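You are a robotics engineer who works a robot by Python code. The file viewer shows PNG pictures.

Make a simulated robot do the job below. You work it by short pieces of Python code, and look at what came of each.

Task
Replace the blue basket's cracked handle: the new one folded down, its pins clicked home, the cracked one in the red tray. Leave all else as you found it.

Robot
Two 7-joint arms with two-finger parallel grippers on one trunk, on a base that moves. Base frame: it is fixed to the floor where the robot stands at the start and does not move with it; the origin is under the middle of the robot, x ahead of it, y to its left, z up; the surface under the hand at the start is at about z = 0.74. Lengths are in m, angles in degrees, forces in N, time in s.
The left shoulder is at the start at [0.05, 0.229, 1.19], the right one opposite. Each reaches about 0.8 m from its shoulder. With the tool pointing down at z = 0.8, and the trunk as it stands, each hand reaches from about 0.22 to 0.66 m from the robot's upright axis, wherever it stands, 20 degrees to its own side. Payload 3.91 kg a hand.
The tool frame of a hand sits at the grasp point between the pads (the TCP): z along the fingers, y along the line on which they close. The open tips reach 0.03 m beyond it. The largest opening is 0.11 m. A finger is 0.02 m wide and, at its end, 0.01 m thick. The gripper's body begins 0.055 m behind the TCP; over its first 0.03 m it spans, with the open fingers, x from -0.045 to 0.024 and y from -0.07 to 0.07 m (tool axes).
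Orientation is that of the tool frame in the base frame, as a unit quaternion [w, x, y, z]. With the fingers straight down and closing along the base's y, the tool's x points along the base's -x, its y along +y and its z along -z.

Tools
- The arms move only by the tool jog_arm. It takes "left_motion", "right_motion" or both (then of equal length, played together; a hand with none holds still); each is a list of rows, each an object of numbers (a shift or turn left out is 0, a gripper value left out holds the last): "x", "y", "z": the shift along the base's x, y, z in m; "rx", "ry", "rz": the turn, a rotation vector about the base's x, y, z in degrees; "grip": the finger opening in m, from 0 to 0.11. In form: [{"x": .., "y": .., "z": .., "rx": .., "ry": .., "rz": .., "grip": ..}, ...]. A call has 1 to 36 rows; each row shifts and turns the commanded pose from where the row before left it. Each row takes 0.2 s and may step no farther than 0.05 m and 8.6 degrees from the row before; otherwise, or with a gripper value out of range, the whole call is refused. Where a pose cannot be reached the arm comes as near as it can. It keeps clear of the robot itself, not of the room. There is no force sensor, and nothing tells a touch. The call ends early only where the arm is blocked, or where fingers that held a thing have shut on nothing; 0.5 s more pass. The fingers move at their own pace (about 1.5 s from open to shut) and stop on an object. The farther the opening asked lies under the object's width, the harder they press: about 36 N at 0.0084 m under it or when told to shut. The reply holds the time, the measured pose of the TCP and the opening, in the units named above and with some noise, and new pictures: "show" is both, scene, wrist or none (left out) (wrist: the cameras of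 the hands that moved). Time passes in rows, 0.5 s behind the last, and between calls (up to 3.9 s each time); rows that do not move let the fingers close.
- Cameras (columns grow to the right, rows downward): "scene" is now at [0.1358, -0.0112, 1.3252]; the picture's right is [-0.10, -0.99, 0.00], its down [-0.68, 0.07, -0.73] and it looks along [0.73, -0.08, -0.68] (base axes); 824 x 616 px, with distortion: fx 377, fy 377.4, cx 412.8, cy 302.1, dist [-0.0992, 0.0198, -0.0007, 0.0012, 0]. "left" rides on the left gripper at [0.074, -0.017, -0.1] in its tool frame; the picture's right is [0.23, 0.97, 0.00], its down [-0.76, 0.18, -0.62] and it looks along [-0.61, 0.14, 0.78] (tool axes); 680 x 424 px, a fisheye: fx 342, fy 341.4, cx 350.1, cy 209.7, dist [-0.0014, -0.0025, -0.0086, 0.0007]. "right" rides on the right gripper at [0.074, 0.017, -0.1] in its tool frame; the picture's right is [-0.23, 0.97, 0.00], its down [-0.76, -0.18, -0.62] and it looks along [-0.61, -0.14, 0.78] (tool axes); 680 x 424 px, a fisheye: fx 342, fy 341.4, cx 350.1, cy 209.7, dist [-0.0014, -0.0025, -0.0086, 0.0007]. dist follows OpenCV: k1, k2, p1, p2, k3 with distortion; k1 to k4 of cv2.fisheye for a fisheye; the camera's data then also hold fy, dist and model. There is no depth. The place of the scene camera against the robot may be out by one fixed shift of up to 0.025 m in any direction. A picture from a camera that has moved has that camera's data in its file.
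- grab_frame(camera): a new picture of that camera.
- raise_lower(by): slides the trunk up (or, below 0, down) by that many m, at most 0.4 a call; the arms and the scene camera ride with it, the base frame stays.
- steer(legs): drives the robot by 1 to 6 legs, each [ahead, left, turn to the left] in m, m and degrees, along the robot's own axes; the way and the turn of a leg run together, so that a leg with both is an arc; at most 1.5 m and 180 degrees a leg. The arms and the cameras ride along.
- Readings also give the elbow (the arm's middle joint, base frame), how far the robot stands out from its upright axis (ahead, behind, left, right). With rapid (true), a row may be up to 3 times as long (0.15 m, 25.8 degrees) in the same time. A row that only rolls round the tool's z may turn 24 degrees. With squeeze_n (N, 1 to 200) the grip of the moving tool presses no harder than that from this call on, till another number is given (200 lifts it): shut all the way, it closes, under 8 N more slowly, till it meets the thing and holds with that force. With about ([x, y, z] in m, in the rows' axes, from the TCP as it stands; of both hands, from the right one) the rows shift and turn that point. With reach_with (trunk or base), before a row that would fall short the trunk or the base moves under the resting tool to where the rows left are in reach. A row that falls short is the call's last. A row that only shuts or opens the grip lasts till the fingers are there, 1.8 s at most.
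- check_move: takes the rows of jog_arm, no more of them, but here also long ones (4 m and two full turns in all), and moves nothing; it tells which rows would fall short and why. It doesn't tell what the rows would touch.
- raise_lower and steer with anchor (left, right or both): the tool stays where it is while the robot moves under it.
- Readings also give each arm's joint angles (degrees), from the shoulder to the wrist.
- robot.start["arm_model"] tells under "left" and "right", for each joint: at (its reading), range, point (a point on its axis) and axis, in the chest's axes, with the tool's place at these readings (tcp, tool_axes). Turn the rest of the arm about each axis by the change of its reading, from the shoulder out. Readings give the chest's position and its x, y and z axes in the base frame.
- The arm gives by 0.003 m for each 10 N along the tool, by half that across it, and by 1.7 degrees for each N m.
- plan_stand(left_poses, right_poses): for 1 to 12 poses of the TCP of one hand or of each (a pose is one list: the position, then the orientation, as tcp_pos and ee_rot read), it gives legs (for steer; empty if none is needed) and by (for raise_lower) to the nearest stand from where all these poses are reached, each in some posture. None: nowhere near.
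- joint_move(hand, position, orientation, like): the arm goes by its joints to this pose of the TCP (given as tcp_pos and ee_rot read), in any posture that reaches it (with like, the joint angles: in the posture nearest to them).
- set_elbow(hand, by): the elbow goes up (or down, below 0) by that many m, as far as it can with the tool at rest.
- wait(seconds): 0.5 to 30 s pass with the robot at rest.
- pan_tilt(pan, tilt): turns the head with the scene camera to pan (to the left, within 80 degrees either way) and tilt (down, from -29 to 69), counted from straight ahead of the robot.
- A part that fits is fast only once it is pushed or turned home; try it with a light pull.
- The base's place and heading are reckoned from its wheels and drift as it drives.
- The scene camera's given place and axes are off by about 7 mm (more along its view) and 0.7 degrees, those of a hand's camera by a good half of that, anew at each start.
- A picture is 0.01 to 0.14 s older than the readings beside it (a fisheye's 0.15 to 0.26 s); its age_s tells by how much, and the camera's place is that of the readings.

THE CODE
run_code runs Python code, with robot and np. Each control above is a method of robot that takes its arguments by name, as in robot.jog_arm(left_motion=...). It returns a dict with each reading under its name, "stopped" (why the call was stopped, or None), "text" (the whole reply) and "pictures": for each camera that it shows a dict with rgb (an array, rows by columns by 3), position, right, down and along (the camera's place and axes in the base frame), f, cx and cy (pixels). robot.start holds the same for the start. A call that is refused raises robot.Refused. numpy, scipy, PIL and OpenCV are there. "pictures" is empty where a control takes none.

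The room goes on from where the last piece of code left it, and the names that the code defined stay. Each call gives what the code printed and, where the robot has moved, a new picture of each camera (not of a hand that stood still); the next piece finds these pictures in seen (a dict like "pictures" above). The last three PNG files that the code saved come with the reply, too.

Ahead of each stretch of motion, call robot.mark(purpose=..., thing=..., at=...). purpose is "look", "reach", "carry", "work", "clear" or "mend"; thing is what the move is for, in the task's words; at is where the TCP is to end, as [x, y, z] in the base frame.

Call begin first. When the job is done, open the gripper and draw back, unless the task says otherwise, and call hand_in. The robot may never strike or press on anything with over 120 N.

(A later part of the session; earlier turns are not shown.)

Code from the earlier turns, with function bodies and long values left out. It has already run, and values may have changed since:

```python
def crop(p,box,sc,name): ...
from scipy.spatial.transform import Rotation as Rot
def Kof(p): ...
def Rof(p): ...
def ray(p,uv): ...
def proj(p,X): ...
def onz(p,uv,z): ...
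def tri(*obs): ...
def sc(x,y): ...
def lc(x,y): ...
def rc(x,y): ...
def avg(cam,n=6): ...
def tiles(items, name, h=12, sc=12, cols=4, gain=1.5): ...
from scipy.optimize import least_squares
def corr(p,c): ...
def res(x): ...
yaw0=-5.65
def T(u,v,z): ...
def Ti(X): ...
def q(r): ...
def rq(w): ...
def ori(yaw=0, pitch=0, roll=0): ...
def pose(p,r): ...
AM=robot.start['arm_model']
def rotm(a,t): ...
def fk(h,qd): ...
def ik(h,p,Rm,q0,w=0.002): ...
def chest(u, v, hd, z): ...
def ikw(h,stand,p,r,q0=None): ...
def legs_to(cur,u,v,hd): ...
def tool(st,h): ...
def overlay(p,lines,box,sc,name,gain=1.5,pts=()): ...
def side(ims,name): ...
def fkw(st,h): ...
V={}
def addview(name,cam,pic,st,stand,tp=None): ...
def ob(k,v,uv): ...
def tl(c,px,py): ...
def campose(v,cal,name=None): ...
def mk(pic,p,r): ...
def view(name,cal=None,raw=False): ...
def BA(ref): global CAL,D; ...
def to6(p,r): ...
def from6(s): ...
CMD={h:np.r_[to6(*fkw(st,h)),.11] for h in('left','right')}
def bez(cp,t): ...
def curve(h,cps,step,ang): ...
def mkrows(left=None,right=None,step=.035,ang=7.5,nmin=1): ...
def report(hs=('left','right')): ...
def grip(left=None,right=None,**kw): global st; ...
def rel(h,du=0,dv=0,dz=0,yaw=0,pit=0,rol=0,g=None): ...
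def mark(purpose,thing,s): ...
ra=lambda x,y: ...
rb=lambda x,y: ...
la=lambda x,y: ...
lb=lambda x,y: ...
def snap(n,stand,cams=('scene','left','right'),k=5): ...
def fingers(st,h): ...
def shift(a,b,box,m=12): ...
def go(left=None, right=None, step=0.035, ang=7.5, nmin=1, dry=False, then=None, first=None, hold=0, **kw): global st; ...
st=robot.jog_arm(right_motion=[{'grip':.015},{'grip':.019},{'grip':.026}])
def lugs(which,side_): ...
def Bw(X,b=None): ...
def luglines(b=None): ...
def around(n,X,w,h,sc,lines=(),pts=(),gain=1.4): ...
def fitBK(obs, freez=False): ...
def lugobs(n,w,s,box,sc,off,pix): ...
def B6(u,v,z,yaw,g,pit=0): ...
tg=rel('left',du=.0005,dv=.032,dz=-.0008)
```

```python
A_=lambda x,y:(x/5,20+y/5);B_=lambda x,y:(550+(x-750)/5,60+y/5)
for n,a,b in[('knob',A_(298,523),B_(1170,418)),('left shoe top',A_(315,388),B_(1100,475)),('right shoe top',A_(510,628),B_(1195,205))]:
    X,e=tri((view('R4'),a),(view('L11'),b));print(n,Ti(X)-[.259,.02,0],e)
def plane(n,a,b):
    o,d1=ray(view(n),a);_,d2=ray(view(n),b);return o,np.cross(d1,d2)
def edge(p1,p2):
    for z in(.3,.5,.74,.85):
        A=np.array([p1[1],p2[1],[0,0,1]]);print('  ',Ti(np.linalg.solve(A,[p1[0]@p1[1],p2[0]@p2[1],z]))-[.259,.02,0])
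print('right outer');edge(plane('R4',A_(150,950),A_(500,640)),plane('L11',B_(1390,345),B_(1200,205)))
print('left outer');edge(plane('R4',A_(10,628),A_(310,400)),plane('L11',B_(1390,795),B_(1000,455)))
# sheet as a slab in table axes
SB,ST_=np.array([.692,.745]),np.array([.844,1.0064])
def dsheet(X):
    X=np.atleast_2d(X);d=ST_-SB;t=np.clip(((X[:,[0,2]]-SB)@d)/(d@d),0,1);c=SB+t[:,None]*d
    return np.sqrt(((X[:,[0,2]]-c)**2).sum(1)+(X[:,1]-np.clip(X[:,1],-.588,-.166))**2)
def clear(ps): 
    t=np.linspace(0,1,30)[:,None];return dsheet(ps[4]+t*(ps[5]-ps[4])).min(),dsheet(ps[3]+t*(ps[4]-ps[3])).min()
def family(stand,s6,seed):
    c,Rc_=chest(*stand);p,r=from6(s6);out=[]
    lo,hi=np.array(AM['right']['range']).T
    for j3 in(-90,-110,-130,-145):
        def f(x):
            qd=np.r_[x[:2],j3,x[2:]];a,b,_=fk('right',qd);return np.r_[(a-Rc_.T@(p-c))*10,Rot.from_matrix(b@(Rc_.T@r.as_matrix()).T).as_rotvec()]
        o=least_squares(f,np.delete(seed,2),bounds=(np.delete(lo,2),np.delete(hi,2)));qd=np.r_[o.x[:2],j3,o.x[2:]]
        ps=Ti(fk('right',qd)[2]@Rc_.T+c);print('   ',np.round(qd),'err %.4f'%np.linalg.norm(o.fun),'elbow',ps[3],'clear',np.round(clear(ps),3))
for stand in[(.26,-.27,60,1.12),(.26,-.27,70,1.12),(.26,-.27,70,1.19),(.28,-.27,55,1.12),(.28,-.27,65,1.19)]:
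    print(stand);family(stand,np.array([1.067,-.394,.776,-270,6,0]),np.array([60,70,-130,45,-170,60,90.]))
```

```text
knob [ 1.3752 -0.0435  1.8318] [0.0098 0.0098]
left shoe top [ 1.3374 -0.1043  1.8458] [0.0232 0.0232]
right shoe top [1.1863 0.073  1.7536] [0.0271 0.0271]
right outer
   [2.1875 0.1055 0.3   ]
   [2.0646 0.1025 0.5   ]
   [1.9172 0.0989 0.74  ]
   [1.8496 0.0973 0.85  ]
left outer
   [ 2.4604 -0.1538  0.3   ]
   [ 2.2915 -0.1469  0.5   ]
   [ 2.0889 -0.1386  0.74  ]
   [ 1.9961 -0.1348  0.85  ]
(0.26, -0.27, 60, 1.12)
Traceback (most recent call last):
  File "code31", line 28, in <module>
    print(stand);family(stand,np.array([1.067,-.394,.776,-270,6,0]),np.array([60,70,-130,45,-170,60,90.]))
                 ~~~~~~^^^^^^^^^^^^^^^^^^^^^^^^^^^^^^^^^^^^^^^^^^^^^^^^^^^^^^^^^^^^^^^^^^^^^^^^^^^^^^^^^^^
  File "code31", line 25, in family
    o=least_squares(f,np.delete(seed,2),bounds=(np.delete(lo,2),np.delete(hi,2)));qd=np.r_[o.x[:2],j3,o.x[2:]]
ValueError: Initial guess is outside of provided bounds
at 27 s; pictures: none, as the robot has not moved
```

```python
for stand in[(.27,-.27,55,1.12),(.27,-.27,65,1.12),(.27,-.27,65,1.16),(.27,-.27,65,1.19),(.27,-.27,75,1.19),(.28,-.29,70,1.19)]:
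    print(stand);family(stand,np.array([1.067,-.394,.776,-270,6,0]),np.array([60,70,-130,45,-150,60,90.]))
print('tray')
for stand in[(.265,.02,65,1.19),(.265,.02,65,1.14),(.265,.0,65,1.14),(.265,.05,50,1.14)]:
    print(stand);family(stand,np.array([.615,.43,.78,-90,0,0]),np.array([60,30,-100,45,-130,60,0.]))
```

```text
(0.27, -0.27, 55, 1.12)
    [ 62.  76. -90.  43. -76.  61. 109.] err 0.0000 elbow [ 0.7763 -0.4626  1.0764] clear [0.045 0.044]
    [  75.   76. -110.   43.  -67.   58.  108.] err 0.0000 elbow [ 0.78   -0.4564  1.0881] clear [0.055 0.054]
    [  86.   74. -130.   43.  -57.   55.  106.] err 0.0000 elbow [ 0.7838 -0.4474  1.1001] clear [0.065 0.064]
    [  93.   72. -145.   43.  -48.   53.  104.] err 0.0000 elbow [ 0.787  -0.4374  1.1096] clear [0.073 0.073]
(0.27, -0.27, 65, 1.12)
    [ 47.  90. -90.  47. -59.  54. 104.] err 0.0000 elbow [ 0.7857 -0.4394  1.1066] clear [0.069 0.069]
    [  67.   90. -110.   47.  -59.   54.  104.] err 0.0000 elbow [ 0.7857 -0.4395  1.1065] clear [0.069 0.069]
    [  87.   90. -130.   47.  -60.   54.  104.] err 0.0000 elbow [ 0.7857 -0.4396  1.1064] clear [0.069 0.068]
    [ 102.   90. -145.   47.  -60.   54.  104.] err 0.0000 elbow [ 0.7856 -0.4397  1.1063] clear [0.068 0.068]
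(0.27, -0.27, 65, 1.16)
    [ 40.  84. -90.  40. -52.  51. 100.] err 0.0000 elbow [ 0.7906 -0.4198  1.1198] clear [0.078 0.079]
    [  56.   84. -110.   40.  -46.   49.   98.] err 0.0000 elbow [ 0.7929 -0.4144  1.1244] clear [0.082 0.083]
    [  70.   83. -130.   40.  -40.   48.   96.] err 0.0000 elbow [ 0.7956 -0.4074  1.1293] clear [0.087 0.088]
    [  80.   81. -145.   40.  -33.   47.   94.] err 0.0000 elbow [ 0.7981 -0.3999  1.1334] clear [0.09  0.092]
(0.27, -0.27, 65, 1.19)
    [ 36.  78. -90.  32. -47.  50.  95.] err 0.0000 elbow [ 0.7908 -0.4024  1.122 ] clear [0.08  0.081]
    [  48.   77. -110.   32.  -36.   48.   93.] err 0.0000 elbow [ 0.7941 -0.3943  1.1276] clear [0.085 0.087]
    [  58.   76. -130.   32.  -24.   47.   90.] err 0.0000 elbow [ 0.7974 -0.3842  1.1322] clear [0.09  0.092]
    [  65.   74. -145.   32.  -13.   46.   86.] err 0.0000 elbow [ 0.7997 -0.3745  1.1349] clear [0.093 0.095]
(0.27, -0.27, 75, 1.19)
    [  8.  83. -90.  31.  -9.  46.  80.] err 0.0000 elbow [ 0.801  -0.3523  1.1326] clear [0.092 0.094]
    [  22.   83. -110.   31.   -1.   46.   78.] err 0.0000 elbow [ 0.8027 -0.3453  1.1332] clear [0.094 0.095]
    [  34.   82. -130.   31.    9.   46.   75.] err 0.0000 elbow [ 0.8043 -0.3371  1.133 ] clear [0.094 0.095]
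    [  43.   80. -145.   31.   17.   47.   72.] err 0.0000 elbow [ 0.8054 -0.3295  1.1318] clear [0.094 0.095]
(0.28, -0.29, 70, 1.19)
    [ 27.  85. -90.  41. -37.  44.  96.] err 0.0000 elbow [ 0.8081 -0.4058  1.1471] clear [0.1   0.103]
    [  43.   85. -110.   41.  -32.   43.   94.] err 0.0000 elbow [ 0.8101 -0.4     1.15  ] clear [0.103 0.106]
    [  58.   84. -130.   41.  -25.   42.   92.] err 0.0000 elbow [ 0.8123 -0.3928  1.1529] clear [0.106 0.109]
    [  68.   82. -145.   41.  -18.   41.   89.] err 0.0000 elbow [ 0.8143 -0.3851  1.1551] clear [0.108 0.111]
tray
(0.265, 0.02, 65, 1.19)
    [  65.   25.  -90.   69. -108.   72.   22.] err 0.0000 elbow [0.7051 0.16   1.0669] clear [0.441 0.359]
    [  76.   23. -110.   69.  -94.   62.   24.] err 0.0000 elbow [0.7062 0.1815 1.1126] clear [0.462 0.389]
    [  86.   17. -130.   69.  -77.   51.   23.] err 0.0000 elbow [0.6901 0.2069 1.1572] clear [0.49  0.431]
    [  92.   11. -145.   69.  -60.   42.   19.] err 0.0000 elbow [0.6649 0.2277 1.1868] clear [0.516 0.469]
(0.265, 0.02, 65, 1.14)
    [  70.   27.  -90.   76. -105.   77.   25.] err 0.0000 elbow [0.7201 0.1579 1.0432] clear [0.436 0.347]
    [  82.   26. -110.   76.  -91.   66.   27.] err 0.0000 elbow [0.7195 0.1768 1.094 ] clear [0.455 0.375]
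    [  93.   20. -130.   76.  -75.   54.   25.] err 0.0000 elbow [0.7006 0.2002 1.1441] clear [0.482 0.417]
    [ 100.   12. -145.   76.  -59.   44.   20.] err 0.0000 elbow [0.6717 0.2202 1.1778] clear [0.508 0.456]
(0.265, 0.0, 65, 1.14)
    [  71.   24.  -90.   69. -104.   77.   22.] err 0.0000 elbow [0.7066 0.1533 1.0439] clear [0.435 0.348]
    [  82.   22. -110.   69.  -89.   66.   23.] err 0.0000 elbow [0.7056 0.1706 1.0921] clear [0.453 0.374]
    [  92.   16. -130.   69.  -71.   55.   21.] err 0.0000 elbow [0.6869 0.1917 1.1387] clear [0.479 0.412]
    [  99.   10. -145.   69.  -55.   46.   16.] err 0.0000 elbow [0.6598 0.2094 1.1693] clear [0.503 0.449]
(0.265, 0.05, 50, 1.14)
    [  70.    9.  -90.   65. -107.   79.   17.] err 0.0000 elbow [0.6825 0.1441 1.0341] clear [0.431 0.346]
    [  81.    7. -110.   65.  -89.   67.   19.] err 0.0000 elbow [0.6847 0.1614 1.0858] clear [0.45  0.372]
    [  91.    1. -130.   65.  -69.   55.   16.] err 0.0000 elbow [0.6663 0.1839 1.1349] clear [0.478 0.413]
    [  98.   -6. -145.   65.  -50.   47.   10.] err 0.0000 elbow [0.6383 0.2026 1.1653] clear [0.504 0.451]
at 27 s; pictures: none, as the robot has not moved
```

```python
gl,e1=tri((view('S0'),sc(285,648)),(view('L0'),lc(778,228)),(view('R0'),rc(940,155)),(view('S3'),(336,454.5)));gr,e2=tri((view('S0'),sc(715,655)),(view('L0'),lc(355,150)),(view('R0'),rc(443,157)),(view('S3'),(462,457)),(view('R4'),A_(388,218)))
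print(Ti(gl),e1,Ti(gr),e2)
def yellow(p):
    a=p['rgb'].astype(float);return (a[...,0]+a[...,1])/2-a[...,2]
Y=yellow(V['S14']['pic'])
for x in(315,350,445,480):
    c=Y[440:475,x];t=(c.max()+c.min())/2;i=np.where(c>t)[0];print(x,440+i[0],440+i[-1],Ti(onz(view('S14'),(x,440+i[0]-.5),.9415)),Ti(onz(view('S14'),(x,440+i[-1]+.5),.9415)))
o_=lugobs('L14','n','L',(305,15),6,0,[(708,133),None,(692,192),(307,92),(640,345),(268,255),(625,402),(255,313)])+lugobs('R14','n','R',(280,82),6,780,[(1195,105),(1283,455),(1130,120),(1220,467),(950,160),(1058,500),(886,176),(995,512)])+lugobs('L14','f','L',(69,-23),8,640,[None,None,(1037,247),(720,275),(1035,445),(720,455),(1035,510),(722,520)])
fitBK(o_,True)
for uv in[(6,481),(100,354),(270,360),(226,500)]:print('tray top',Ti(onz(view('S14'),uv,.794)))
print('tray floor',Ti(onz(view('S14'),(111,370),.746)),Ti(onz(view('S14'),(262,376),.746)))
```

```text
[0.5668 0.0849 0.9437] [0.0008 0.001  0.0014 0.0014] [ 0.5665 -0.0486  0.9432] [0.0009 0.0012 0.0011 0.0016 0.0004]
315 450 457 [0.5724 0.1082 0.9415] [0.5634 0.1066 0.9415]
350 447 462 [0.5771 0.0706 0.9415] [0.5591 0.0685 0.9415]
445 449 466 [ 0.5765 -0.0325  0.9415] [ 0.5565 -0.0315  0.9415]
480 455 461 [ 0.5698 -0.0698  0.9415] [ 0.562  -0.0689  0.9415]
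BK [ 0.7097  0.0164  0.9407 -0.7416] res [ 2.5 -1.8  2.  -1.7  2.7 -1.7  2.3 -1.2  2.3 -1.6  1.7 -1.1  1.9 -1.3  3.9 -0.1  3.3 -0.5  3.4 -0.1  3.5 -0.4  3.8  0.1  3.2 -0.3  3.5  0.2  3.6
 -0.1 -1.5 -2.9 -1.4 -3.3 -2.1 -3.3 -1.7 -3.2 -2.2 -2.3 -1.8 -2.9 -0.8]
tray top [0.5656 0.6059 0.794 ]
tray top [0.8098 0.604  0.794 ]
tray top [0.8086 0.2621 0.794 ]
tray top [0.5625 0.2584 0.794 ]
tray floor [0.8081 0.6075 0.746 ] [0.8072 0.29   0.746 ]
at 27 s; pictures: none, as the robot has not moved
```

```python
gp=np.array([.567,.019,.965,-91.2,0,0,.04])
mark('reach',"the cracked handle",gp)
c=CMD['right']
go(left=rel('left',dv=.005,dz=.055),right=[[c[0],c[1],1.04,c[3],0,0,.032],[.60,-.01,1.04,-75,0,0,.04],[.567,.019,1.03,-91.2,0,0,.04],[.567,.019,.992,-91.2,0,0,.04]],first=dict(right=.03),step=.03)
snap(15,1)
G=[T(.567,.019,.9425)+Rot.from_euler('z',-1.2+yaw0,degrees=True).apply([[s*.009,-.055,0],[s*.009,0,0],[s*.009,.055,0]]) for s in(-1,1)]
overlay(view('R15'),G+fingers(st,'right')+luglines()[2:4],(200,0,680,300),3,'a.png')
```

```text
t 31.0 stopped None chest [0.2585 0.0209 1.1891]
left cmd [ 0.7118  0.2036  1.0179 88.9622  0.      0.      0.    ] 
   meas [ 0.7119  0.2054  1.0158 89.3262  0.0845 -0.0774] fk [ 0.7104  0.2049  1.0167 89.2171  0.0851 -0.1341] 
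   w 0.0143 [108.6, 42.5, -110.7, 104.5, -78.6, 79.0, -32.5] elbow [0.5387 0.446  1.2592]
right cmd [  0.567   0.019   0.992 -91.2     0.      0.      0.04 ] 
   meas [  0.5684   0.0175   0.9951 -90.9971  -0.1553  -0.1685] fk [  0.5668   0.0177   0.9948 -91.0034  -0.0384  -0.0197] 
   w 0.039 [86.1, 17.1, -87.4, 119.3, -92.5, 93.1, 13.2] elbow [ 0.6139 -0.2759  1.1679]
at 31 s; pictures: scene, right, left, a.png
```

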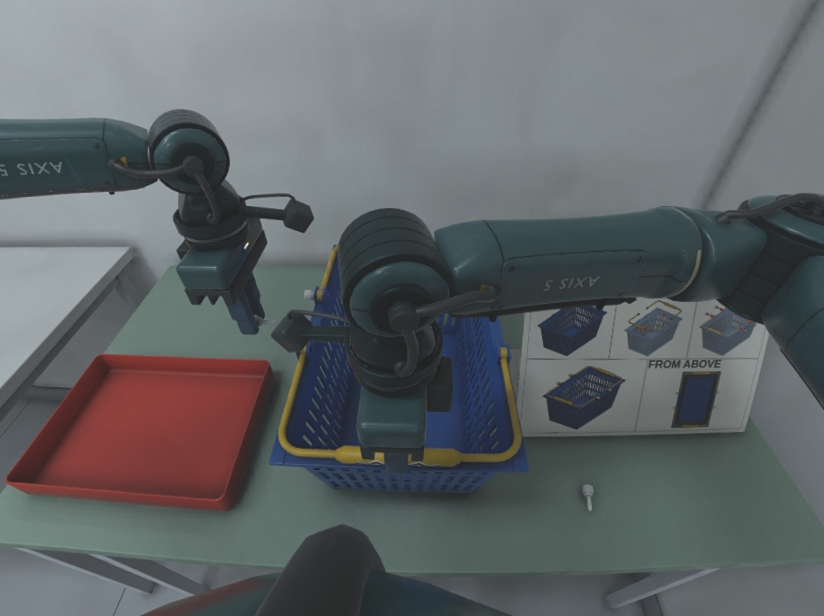

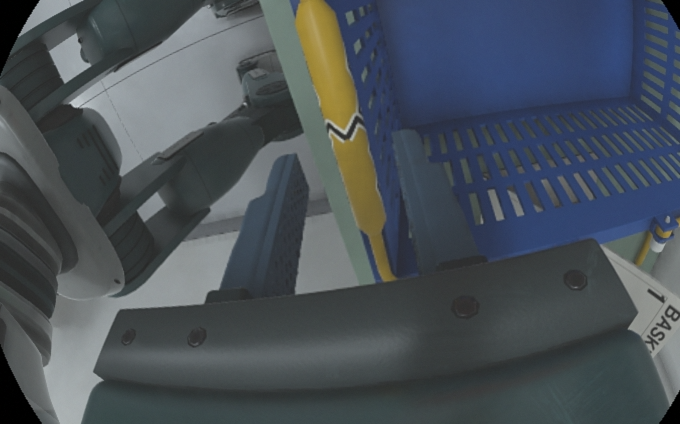

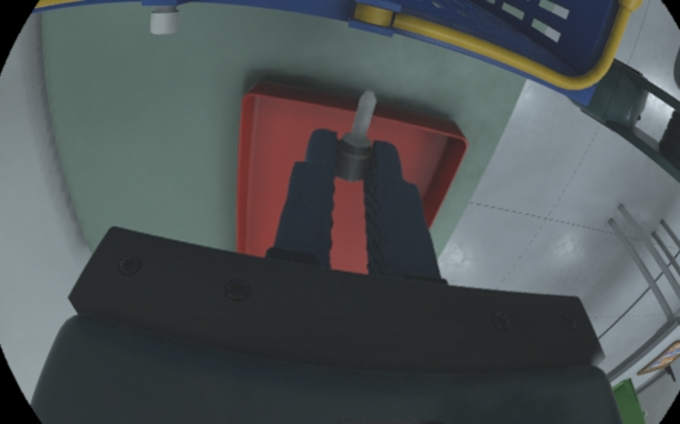

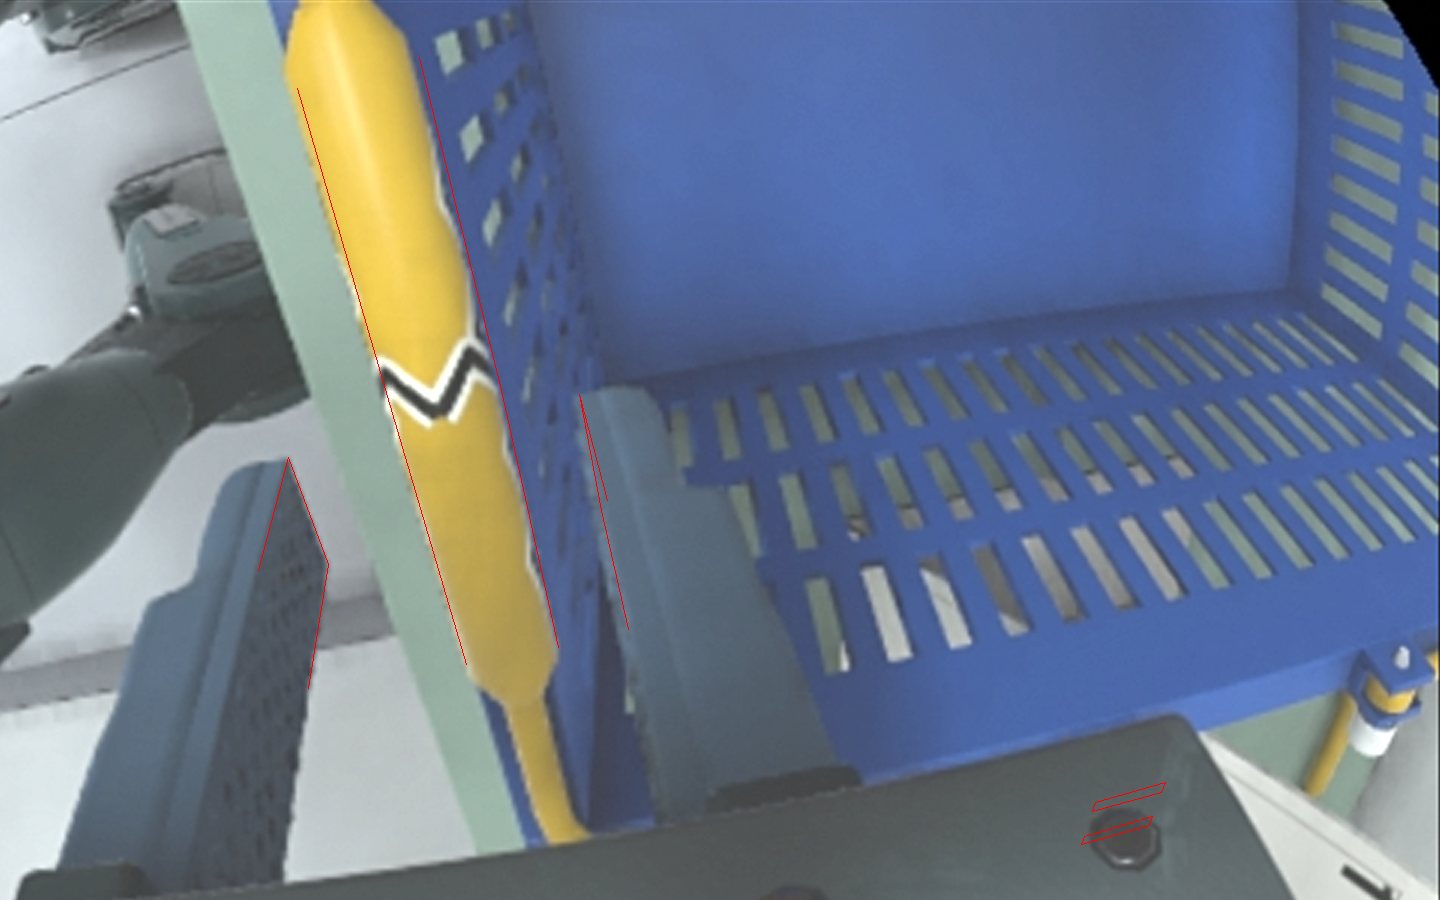

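```python
gp=np.array([.566,.0195,.9645,-91.0,0,0,.03])
go(right=gp,step=.015,then=dict(right=0),hold=1)
snap(16,1)
oldgp=to6(*fkw(st,'right'))
```

```text
t 32.5 stopped None chest [0.2585 0.0209 1.1891]
right cmd [  0.566    0.0195   0.9645 -91.       0.       0.       0.    ] 
   meas [  0.5671   0.0175   0.9666 -90.9972  -0.0777  -0.0842] fk [  0.5656   0.0177   0.9658 -91.0703  -0.0152  -0.1355] 
   w 0.0164 [83.3, 17.1, -90.6, 119.1, -96.8, 91.0, 13.2] elbow [ 0.6085 -0.281   1.155 ]
at 33 s; pictures: scene, right
```

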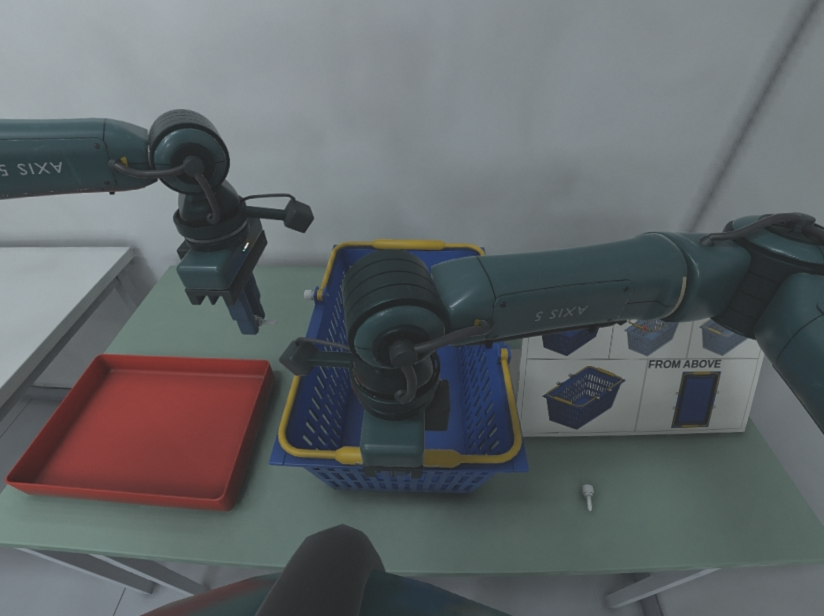

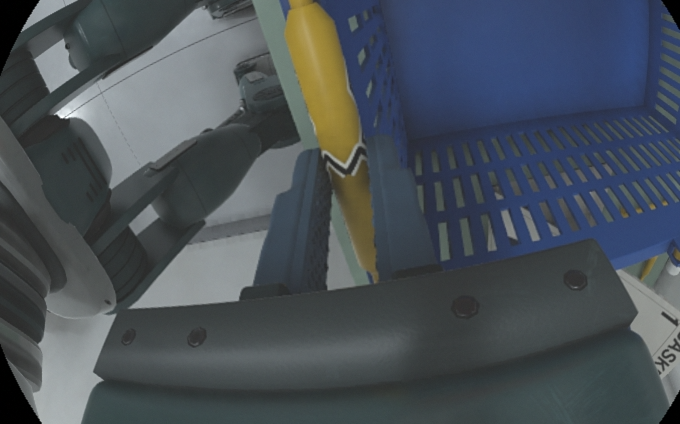

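```python
trayp=np.array([.62,.433,.78,-90,0,0,0])
mark('carry',"the cracked handle",trayp)
go(right=rel('right',dz=.042),step=.012)
snap(17,1)
print(shift(V['S16']['pic'],V['S17']['pic'],(300,235,480,250)))
side([overlay(view('L17'),[],(320,0,480,110),5,None),overlay(view('S17'),[],(470,300,560,400),6,None)],'a.png')
```

```text
t 34.0 stopped None chest [0.2585 0.0209 1.1891]
right cmd [  0.566    0.0195   1.0065 -91.       0.       0.       0.    ] 
   meas [  0.5669   0.0204   1.006  -90.9971  -0.1553  -0.1685] fk [  0.5654   0.0191   1.0059 -91.0704  -0.0962  -0.1826] 
   w 0.0164 [87.1, 16.6, -86.1, 119.2, -90.8, 94.2, 13.7] elbow [ 0.6145 -0.275   1.1726]
[-2.3801 -4.5502  0.4244]
at 34 s; pictures: scene, right, a.png
```

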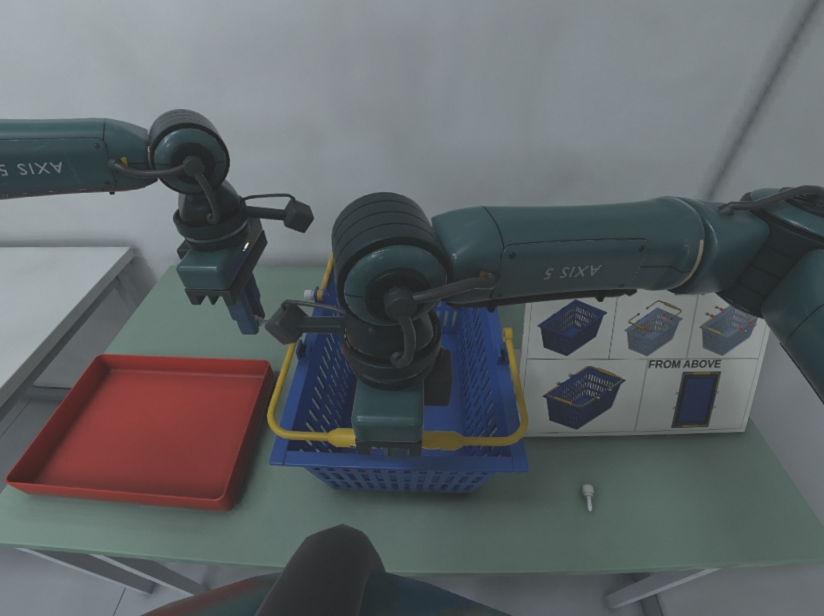

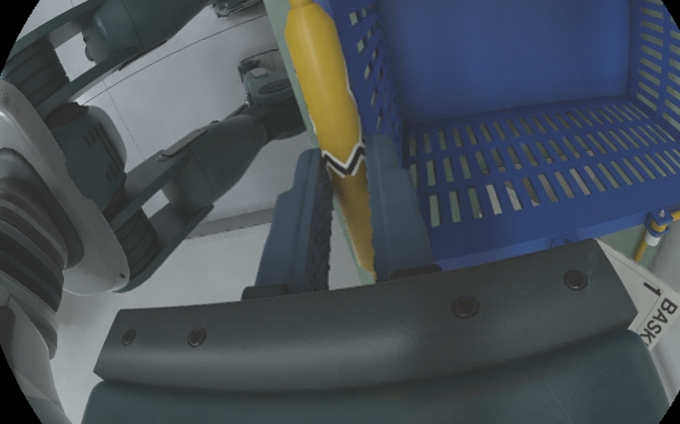

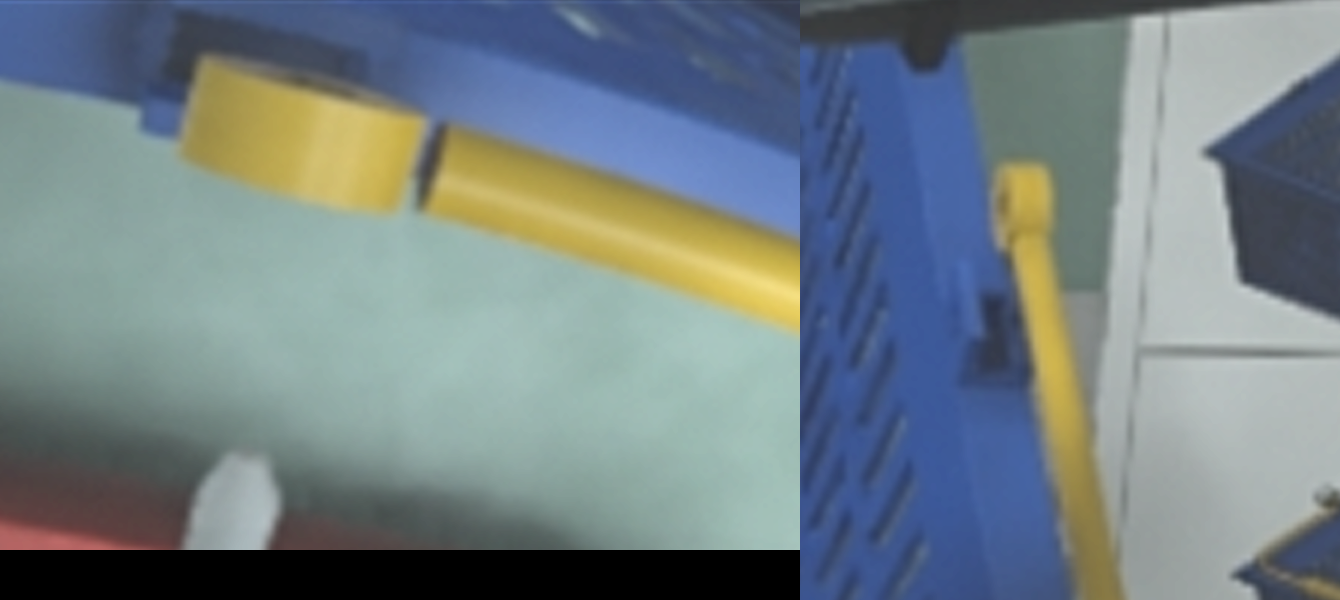

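```python
X,e=tri((view('R15'),(117,281)),(view('R16'),(106,302)),(view('R17'),(122,275)));hip=Ti(X)-[.2585,.021,0];print('hip bolt',hip,e)
X,e=tri((view('R15'),(124,295)),(view('R16'),(112,313)),(view('R17'),(130,289)),(view('R4'),(10,222)));hip2=Ti(X)-[.2585,.021,0];print('thigh top',hip2,e)
X,e=tri((view('R15'),(209,210)),(view('R17'),(211,207)),(view('R4'),A_(510,628)));print('knee',Ti(X)-[.2585,.021,0],e)
print(st['robot x, y, heading'],st['stands out'])
```

```text
hip bolt [ 0.0219 -0.1104  0.9035] [0.0011 0.0007 0.0008]
thigh top [-0.0411 -0.1672  0.8743] [0.0037 0.0044 0.0049 0.0072]
knee [ 0.036  -0.1809  0.6987] [0.0013 0.0022 0.001 ]
[0.2628, -0.0023, -5.5] [0.509, 0.295, 0.494, 0.354]
at 34 s; pictures: none, as the robot has not moved
```

```python
def basepose():
    A=np.array(st['chest axes']);return [st['chest position'][0],st['chest position'][1],np.degrees(np.arctan2(A[0,1],A[0,0]))]
def drive(*stands):
    global st
    b0=basepose();cur=b0;lg=[]
    for s in stands: lg.append(legs_to(cur,*s));t=T(s[0],s[1],0);cur=[t[0],t[1],s[2]+yaw0]
    print('legs',lg);st=robot.steer(legs=lg);b1=basepose();dh=b1[2]-b0[2]
    for h in CMD:
        p=Rot.from_euler('z',dh,degrees=True).apply(T(*CMD[h][:3])-[b0[0],b0[1],0])+[b1[0],b1[1],0];CMD[h][:3]=Ti(p);CMD[h][3]+=dh
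    report();print('heading',b1[2]-yaw0,st['stands out'])
    if st['stopped']: print(st['text']); raise RuntimeError('stopped')
drive((.266,.02,68))
snap(18,2)
```

```text
legs [[0.00608190245045768, -0.0052044325136878745, 67.84736976375302]]
t 40.0 stopped stopped in leg 1: the robot was blocked (the scanner: something stands in the base's way); the commanded pose is now the measured one chest [0.262  0.0207 1.1887]
left cmd [  0.5775   0.394    1.0179 116.8058   0.       0.       0.    ] 
   meas [  0.5758   0.3936   1.0166 116.9987   0.1005  -0.055 ] fk [  0.5758   0.3948   1.0163 117.1418   0.1876   0.0058] 
   w 0.0143 [108.6, 42.5, -110.7, 104.5, -78.7, 79.0, -32.4] elbow [0.3094 0.5255 1.2572]
right cmd [  0.5346   0.1631   1.0065 -63.1565   0.       0.       0.    ] 
   meas [  0.5347   0.1631   1.006  -63.255    0.0452  -0.1555] fk [  0.5342   0.1628   1.0061 -63.2318  -0.0116  -0.1105] 
   w 0.0164 [87.1, 16.6, -86.0, 119.2, -90.8, 94.2, 13.7] elbow [ 0.7124 -0.078   1.172 ]
heading 27.996165287779753 [0.509, 0.295, 0.494, 0.354]
time: 40.0
left_tcp_pos: [0.6118, 0.335, 1.0166]
left_ee_rot: [0.0, 0.826, -0.564, 0.001]
left_gripper_width: 0.0143
left_joint angles: [108.6, 42.5, -110.7, 104.5, -78.7, 79.0, -32.4]
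left_elbow: [0.3596, 0.4925, 1.2572]
right_tcp_pos: [0.5482, 0.1097, 1.006]
right_ee_rot: [0.001, 0.566, 0.825, -0.001]
right_gripper_width: 0.0164
right_joint angles: [87.1, 16.6, -86.0, 119.2, -90.8, 94.2, 13.7]
right_elbow: [0.7013, -0.1478, 1.172]
trunk travel left (down, up): [-0.409, 0.094]
robot x, y, heading: [0.2655, -0.0042, 22.3]
stands out: [0.509, 0.295, 0.494, 0.354]
chest position: [0.2628, -0.0052, 1.1887]
chest axes: [[0.9249, 0.3802, 0.0], [-0.3802, 0.9249, 0.0], [0.0, 0.0, 1.0]]
head pan, tilt: [-0.1, 43.0]
stopped in leg 1: the robot was blocked (the scanner: something stands in the base's way); the commanded pose is now the measured one
Traceback (most recent call last):
  File "code38", line 13, in <module>
    drive((.266,.02,68))
    ~~~~~^^^^^^^^^^^^^^^
  File "code38", line 12, in drive
    if st['stopped']: print(st['text']); raise RuntimeError('stopped')
                                         ^^^^^^^^^^^^^^^^^^^^^^^^^^^^^
RuntimeError: stopped
at 40 s; pictures: scene, right, left
```

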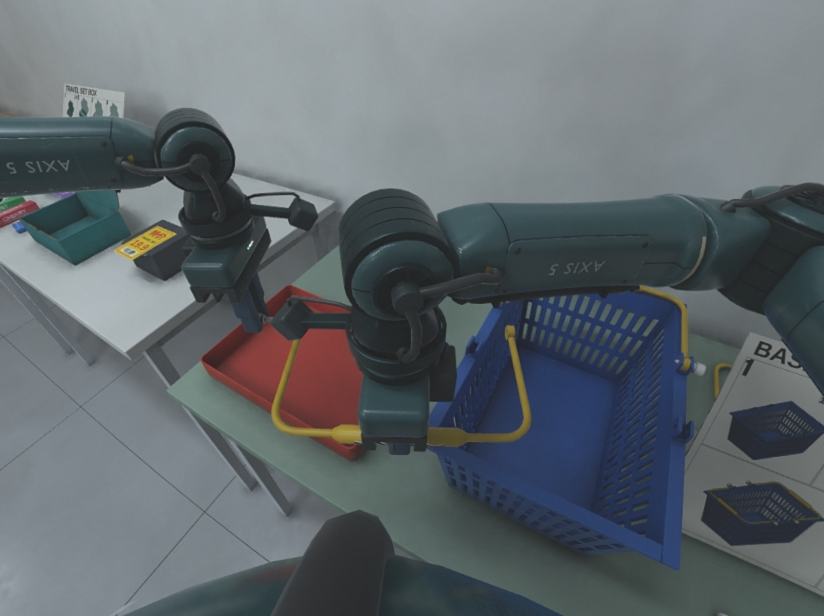

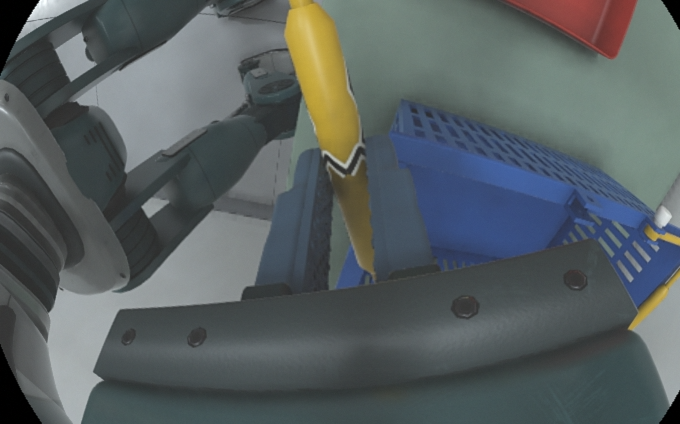

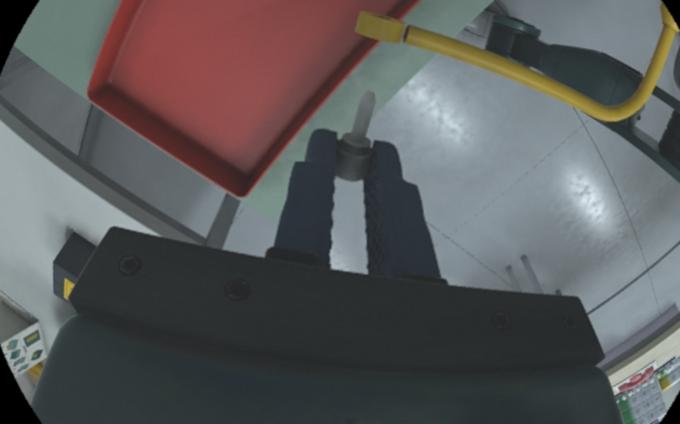

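```python
import time
snap(18,2)
for h in CMD: CMD[h][:6]=to6(*fkw(st,h))
b=basepose()
def probe(a,l,turn):
    c=np.array([b[0],b[1],1.189])+Rot.from_euler('z',b[2],degrees=True).apply([a,l,0]);Rr=Rot.from_euler('z',b[2]+turn,degrees=True);ps={}
    for h in('left','right'):
        ps[h+'_poses']=[]
        for qd in([90,5,-90,40,-90,20,0],[90,70,-90,40,-90,20,0],[90,135,-90,40,-90,20,0]):
            p,Rm,_=fk(h,qd);ps[h+'_poses'].append(pose(c+Rr.apply(p),Rr*Rot.from_matrix(Rm)))
    r=robot.plan_stand(**ps);s=''
    if r['legs'] is not None:
        cur=np.array(b)
        for g in r['legs']: cur[:2]+=Rot.from_euler('z',cur[2],degrees=True).apply([g[0],g[1],0])[:2];cur[2]+=g[2]
        s=(Ti([cur[0],cur[1],0])[:2],round(cur[2]-yaw0),r['by'])
    print((a,l,turn),Ti(c)[:2],round(b[2]+turn-yaw0),'->',s)
t0=time.time()
for a,l in[(-.075,0),(0,0),(0,-.075),(.075,0),(.075,-.075)]:
    for turn in(-30,0,30,45,60): probe(a,l,turn)
    if time.time()-t0>60: break
print(time.time()-t0)
```

```text
(-0.075, 0, -30) [ 0.1958 -0.0145] -2 -> 
(-0.075, 0, 0) [ 0.1958 -0.0145] 28 -> 
(-0.075, 0, 30) [ 0.1958 -0.0145] 58 -> 
(-0.075, 0, 45) [ 0.1958 -0.0145] 73 -> 
(-0.075, 0, 60) [ 0.1958 -0.0145] 88 -> 
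(0, 0, -30) [0.262  0.0207] -2 -> 
(0, 0, 0) [0.262  0.0207] 28 -> 
(0, 0, 30) [0.262  0.0207] 58 -> 
(0, 0, 45) [0.262  0.0207] 73 -> 
(0, 0, 60) [0.262  0.0207] 88 -> 
(0, -0.075, -30) [ 0.2972 -0.0455] -2 -> 
(0, -0.075, 0) [ 0.2972 -0.0455] 28 -> 
(0, -0.075, 30) [ 0.2972 -0.0455] 58 -> 
(0, -0.075, 45) [ 0.2972 -0.0455] 73 -> 
(0, -0.075, 60) [ 0.2972 -0.0455] 88 -> 
(0.075, 0, -30) [0.3283 0.0559] -2 -> 
(0.075, 0, 0) [0.3283 0.0559] 28 -> 
(0.075, 0, 30) [0.3283 0.0559] 58 -> 
(0.075, 0, 45) [0.3283 0.0559] 73 -> 
(0.075, 0, 60) [0.3283 0.0559] 88 -> 
(0.075, -0.075, -30) [ 0.3635 -0.0103] -2 -> 
(0.075, -0.075, 0) [ 0.3635 -0.0103] 28 -> 
(0.075, -0.075, 30) [ 0.3635 -0.0103] 58 -> 
(0.075, -0.075, 45) [ 0.3635 -0.0103] 73 -> 
(0.075, -0.075, 60) [ 0.3635 -0.0103] 88 -> 
6.209117650985718
at 40 s; pictures: scene
```

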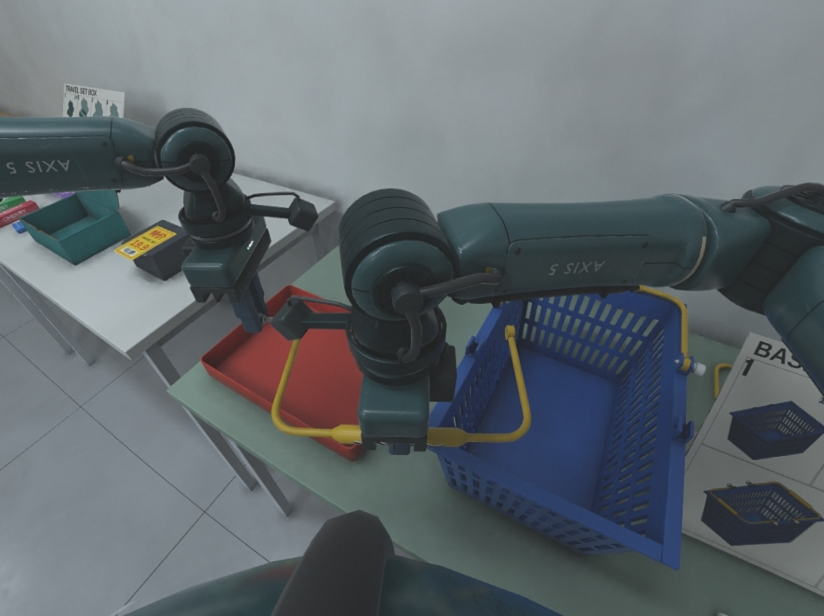

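```python
def stand_for(**ps):
    r=robot.plan_stand(**ps);b=basepose()
    if r['legs'] is None: return None
    cur=np.array(b)
    for g in r['legs']: cur[:2]+=Rot.from_euler('z',cur[2],degrees=True).apply([g[0],g[1],0])[:2];cur[2]+=g[2]
    return (Ti([cur[0],cur[1],0])[:2],round(cur[2]-yaw0),r['by'],r['legs'])
for v in(-.394,-.2,0.25):
  for u in(.85,.9,.95,1.0,1.03,1.067,1.09):
    print(v,u,stand_for(right_poses=[pose(T(u,v,.776),ori(-270,6))]))
print('tray',stand_for(right_poses=[pose(T(.62,.433,.78),ori(-90,0))]))
overlay(view('R18'),[np.array([T(.494,v,.743) for v in np.linspace(-.6,.3,30)])],(0,0,340,330),4,'a.png',1.8)
```

```text
-0.394 0.85 (array([0.262 , 0.0207]), 28, -0.2, [])
-0.394 0.9 (array([ 0.2972, -0.0455]), 28, -0.2, [[0.0, -0.075, 0.0]])
-0.394 0.95 (array([ 0.3014, -0.2132]), 28, -0.2, [[-0.075, -0.225, 0.0]])
-0.394 1.0 (array([ 0.2704, -0.3146]), 58, -0.2, [[-0.15, -0.3, 0.0], [0.0, 0.0, 30.0]])
-0.394 1.03 (array([ 0.2704, -0.3146]), 58, -0.2, [[-0.15, -0.3, 0.0], [0.0, 0.0, 30.0]])
-0.394 1.067 (array([ 0.2704, -0.3146]), 58, -0.2, [[-0.15, -0.3, 0.0], [0.0, 0.0, 30.0]])
-0.394 1.09 (array([ 0.2704, -0.3146]), 58, -0.2, [[-0.15, -0.3, 0.0], [0.0, 0.0, 30.0]])
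-0.2 0.85 (array([0.262 , 0.0207]), 28, 0.0, [])
-0.2 0.9 (array([0.262 , 0.0207]), 28, -0.1, [])
-0.2 0.95 (array([ 0.2972, -0.0455]), 28, -0.2, [[0.0, -0.075, 0.0]])
-0.2 1.0 (array([ 0.2662, -0.147 ]), 58, -0.2, [[-0.075, -0.15, 0.0], [0.0, 0.0, 30.0]])
-0.2 1.03 (array([ 0.3014, -0.2132]), 88, -0.2, [[-0.075, -0.225, 0.0], [0.0, 0.0, 60.0]])
-0.2 1.067 (array([ 0.3014, -0.2132]), 88, -0.2, [[-0.075, -0.225, 0.0], [0.0, 0.0, 60.0]])
-0.2 1.09 (array([ 0.3014, -0.2132]), 88, -0.2, [[-0.075, -0.225, 0.0], [0.0, 0.0, 60.0]])
0.25 0.85 (array([0.2931, 0.1221]), 28, -0.2, [[0.075, 0.075, 0.0]])
0.25 0.9 (array([0.2889, 0.2898]), 28, -0.2, [[0.15, 0.225, 0.0]])
0.25 0.95 (array([0.2578, 0.1884]), 58, -0.2, [[0.075, 0.15, 0.0], [0.0, 0.0, 30.0]])
0.25 1.0 (array([0.2931, 0.1221]), 88, -0.2, [[0.075, 0.075, 0.0], [0.0, 0.0, 60.0]])
0.25 1.03 (array([0.2931, 0.1221]), 88, -0.2, [[0.075, 0.075, 0.0], [0.0, 0.0, 60.0]])
0.25 1.067 (array([0.2931, 0.1221]), 88, -0.2, [[0.075, 0.075, 0.0], [0.0, 0.0, 60.0]])
0.25 1.09 (array([0.2931, 0.1221]), 88, -0.2, [[0.075, 0.075, 0.0], [0.0, 0.0, 60.0]])
tray (array([0.2226, 0.2546]), 28, 0.0, [[0.075, 0.225, 0.0]])
at 40 s; pictures: scene, a.png
```

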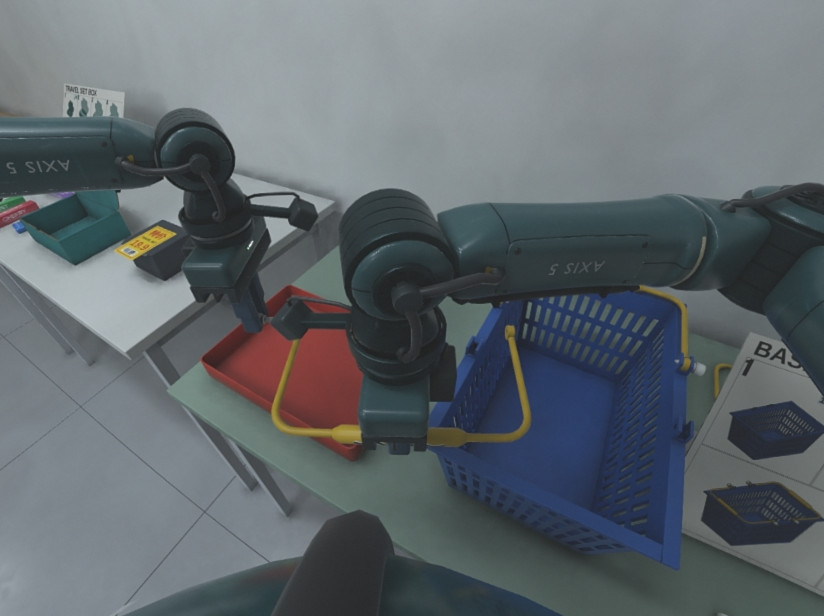

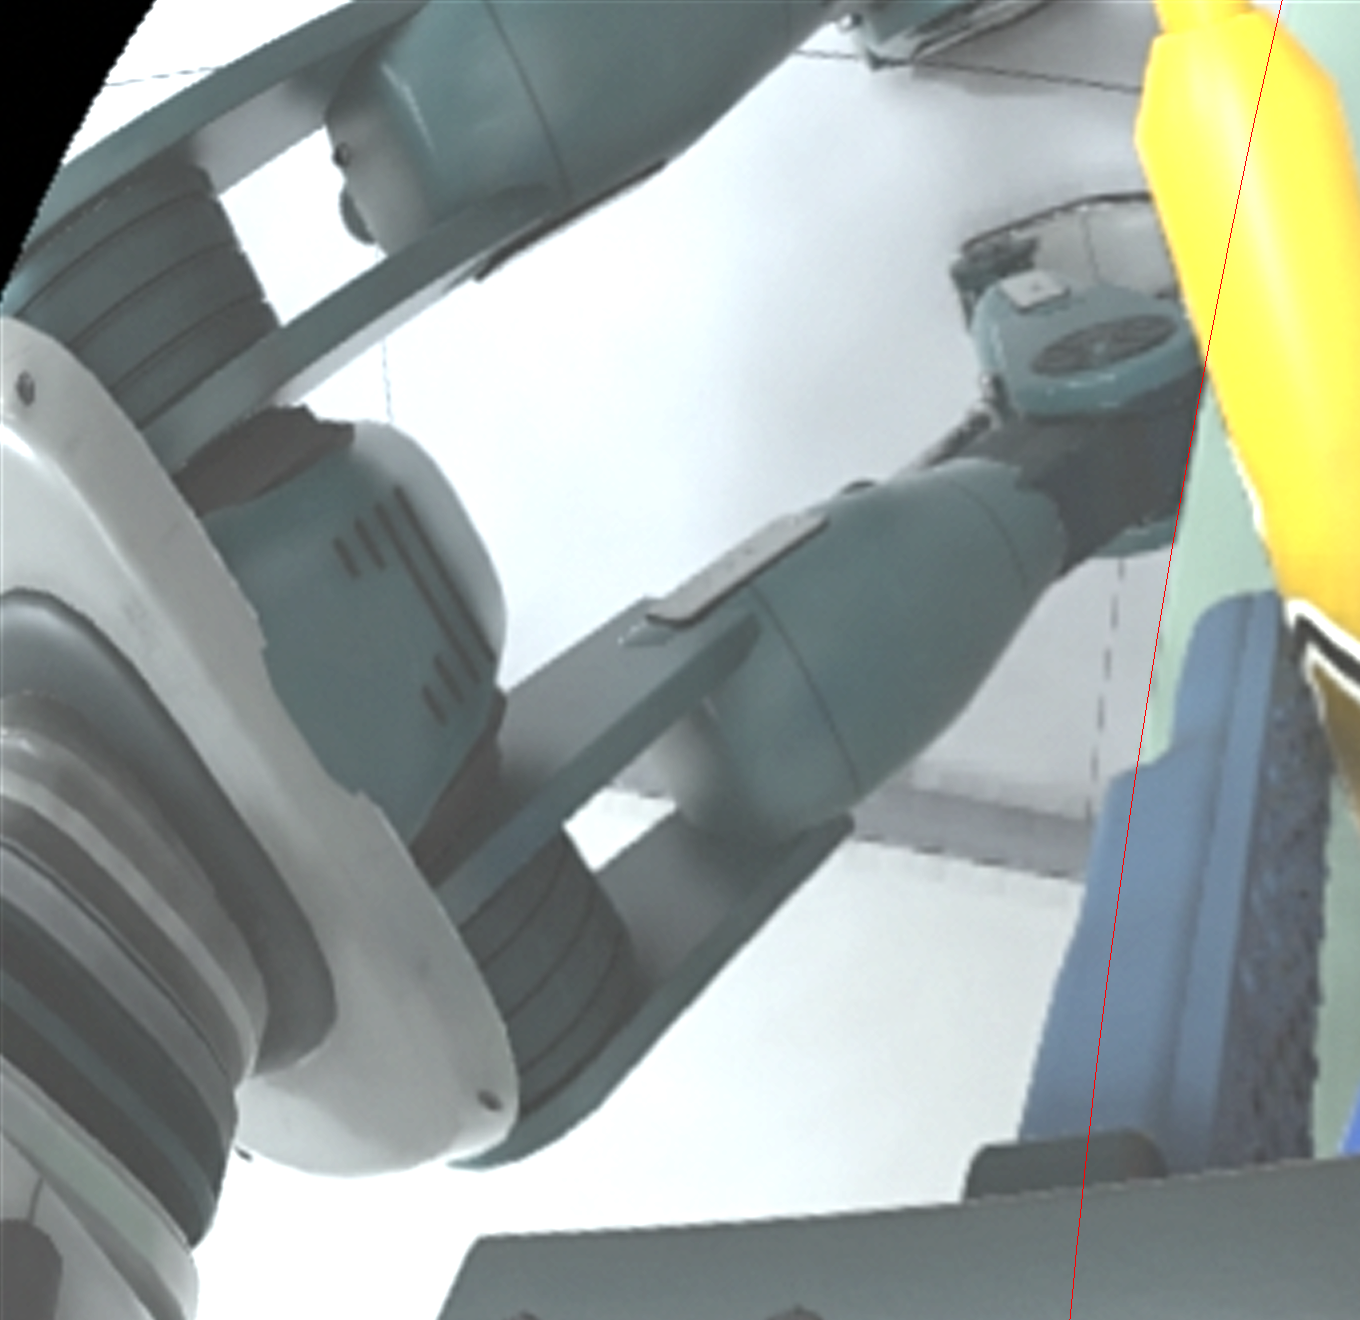

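```python
mark('carry',"the cracked handle",trayp)
drive((.208,-.01,28),(.208,-.05,90))
snap(19,3)
```

```text
legs [[-0.06212218677972008, -0.0017390482044572207, 0.003834712220250225], [-0.03601847423410021, -0.021642082724729703, 61.99999999999999]]
t 43.8 stopped None chest [ 0.2098 -0.051   1.1904]
left cmd [  0.0241   0.4005   1.0163 179.4995   0.1876   0.0058   0.    ] 
   meas [  0.0232   0.4002   1.0169 179.462    0.1093   0.1195] fk [  0.024    0.4005   1.018  179.4996   0.0762   0.1686] 
   w 0.0143 [108.6, 42.5, -110.7, 104.5, -78.7, 79.0, -32.4] elbow [-0.2154  0.2264  1.2573]
right cmd [ 0.2102  0.2561  1.0061 -0.8741 -0.0116 -0.1105  0.    ] 
   meas [ 0.2086  0.2563  1.0061 -0.8879  0.1241 -0.2243] fk [ 0.2102  0.2561  1.0078 -0.8742  0.0868 -0.0618] 
   w 0.0164 [87.1, 16.6, -86.0, 119.2, -90.8, 94.2, 13.7] elbow [0.5041 0.3032 1.1752]
heading 90.35389647934859 [0.509, 0.295, 0.493, 0.354]
at 44 s; pictures: scene, right, left
```

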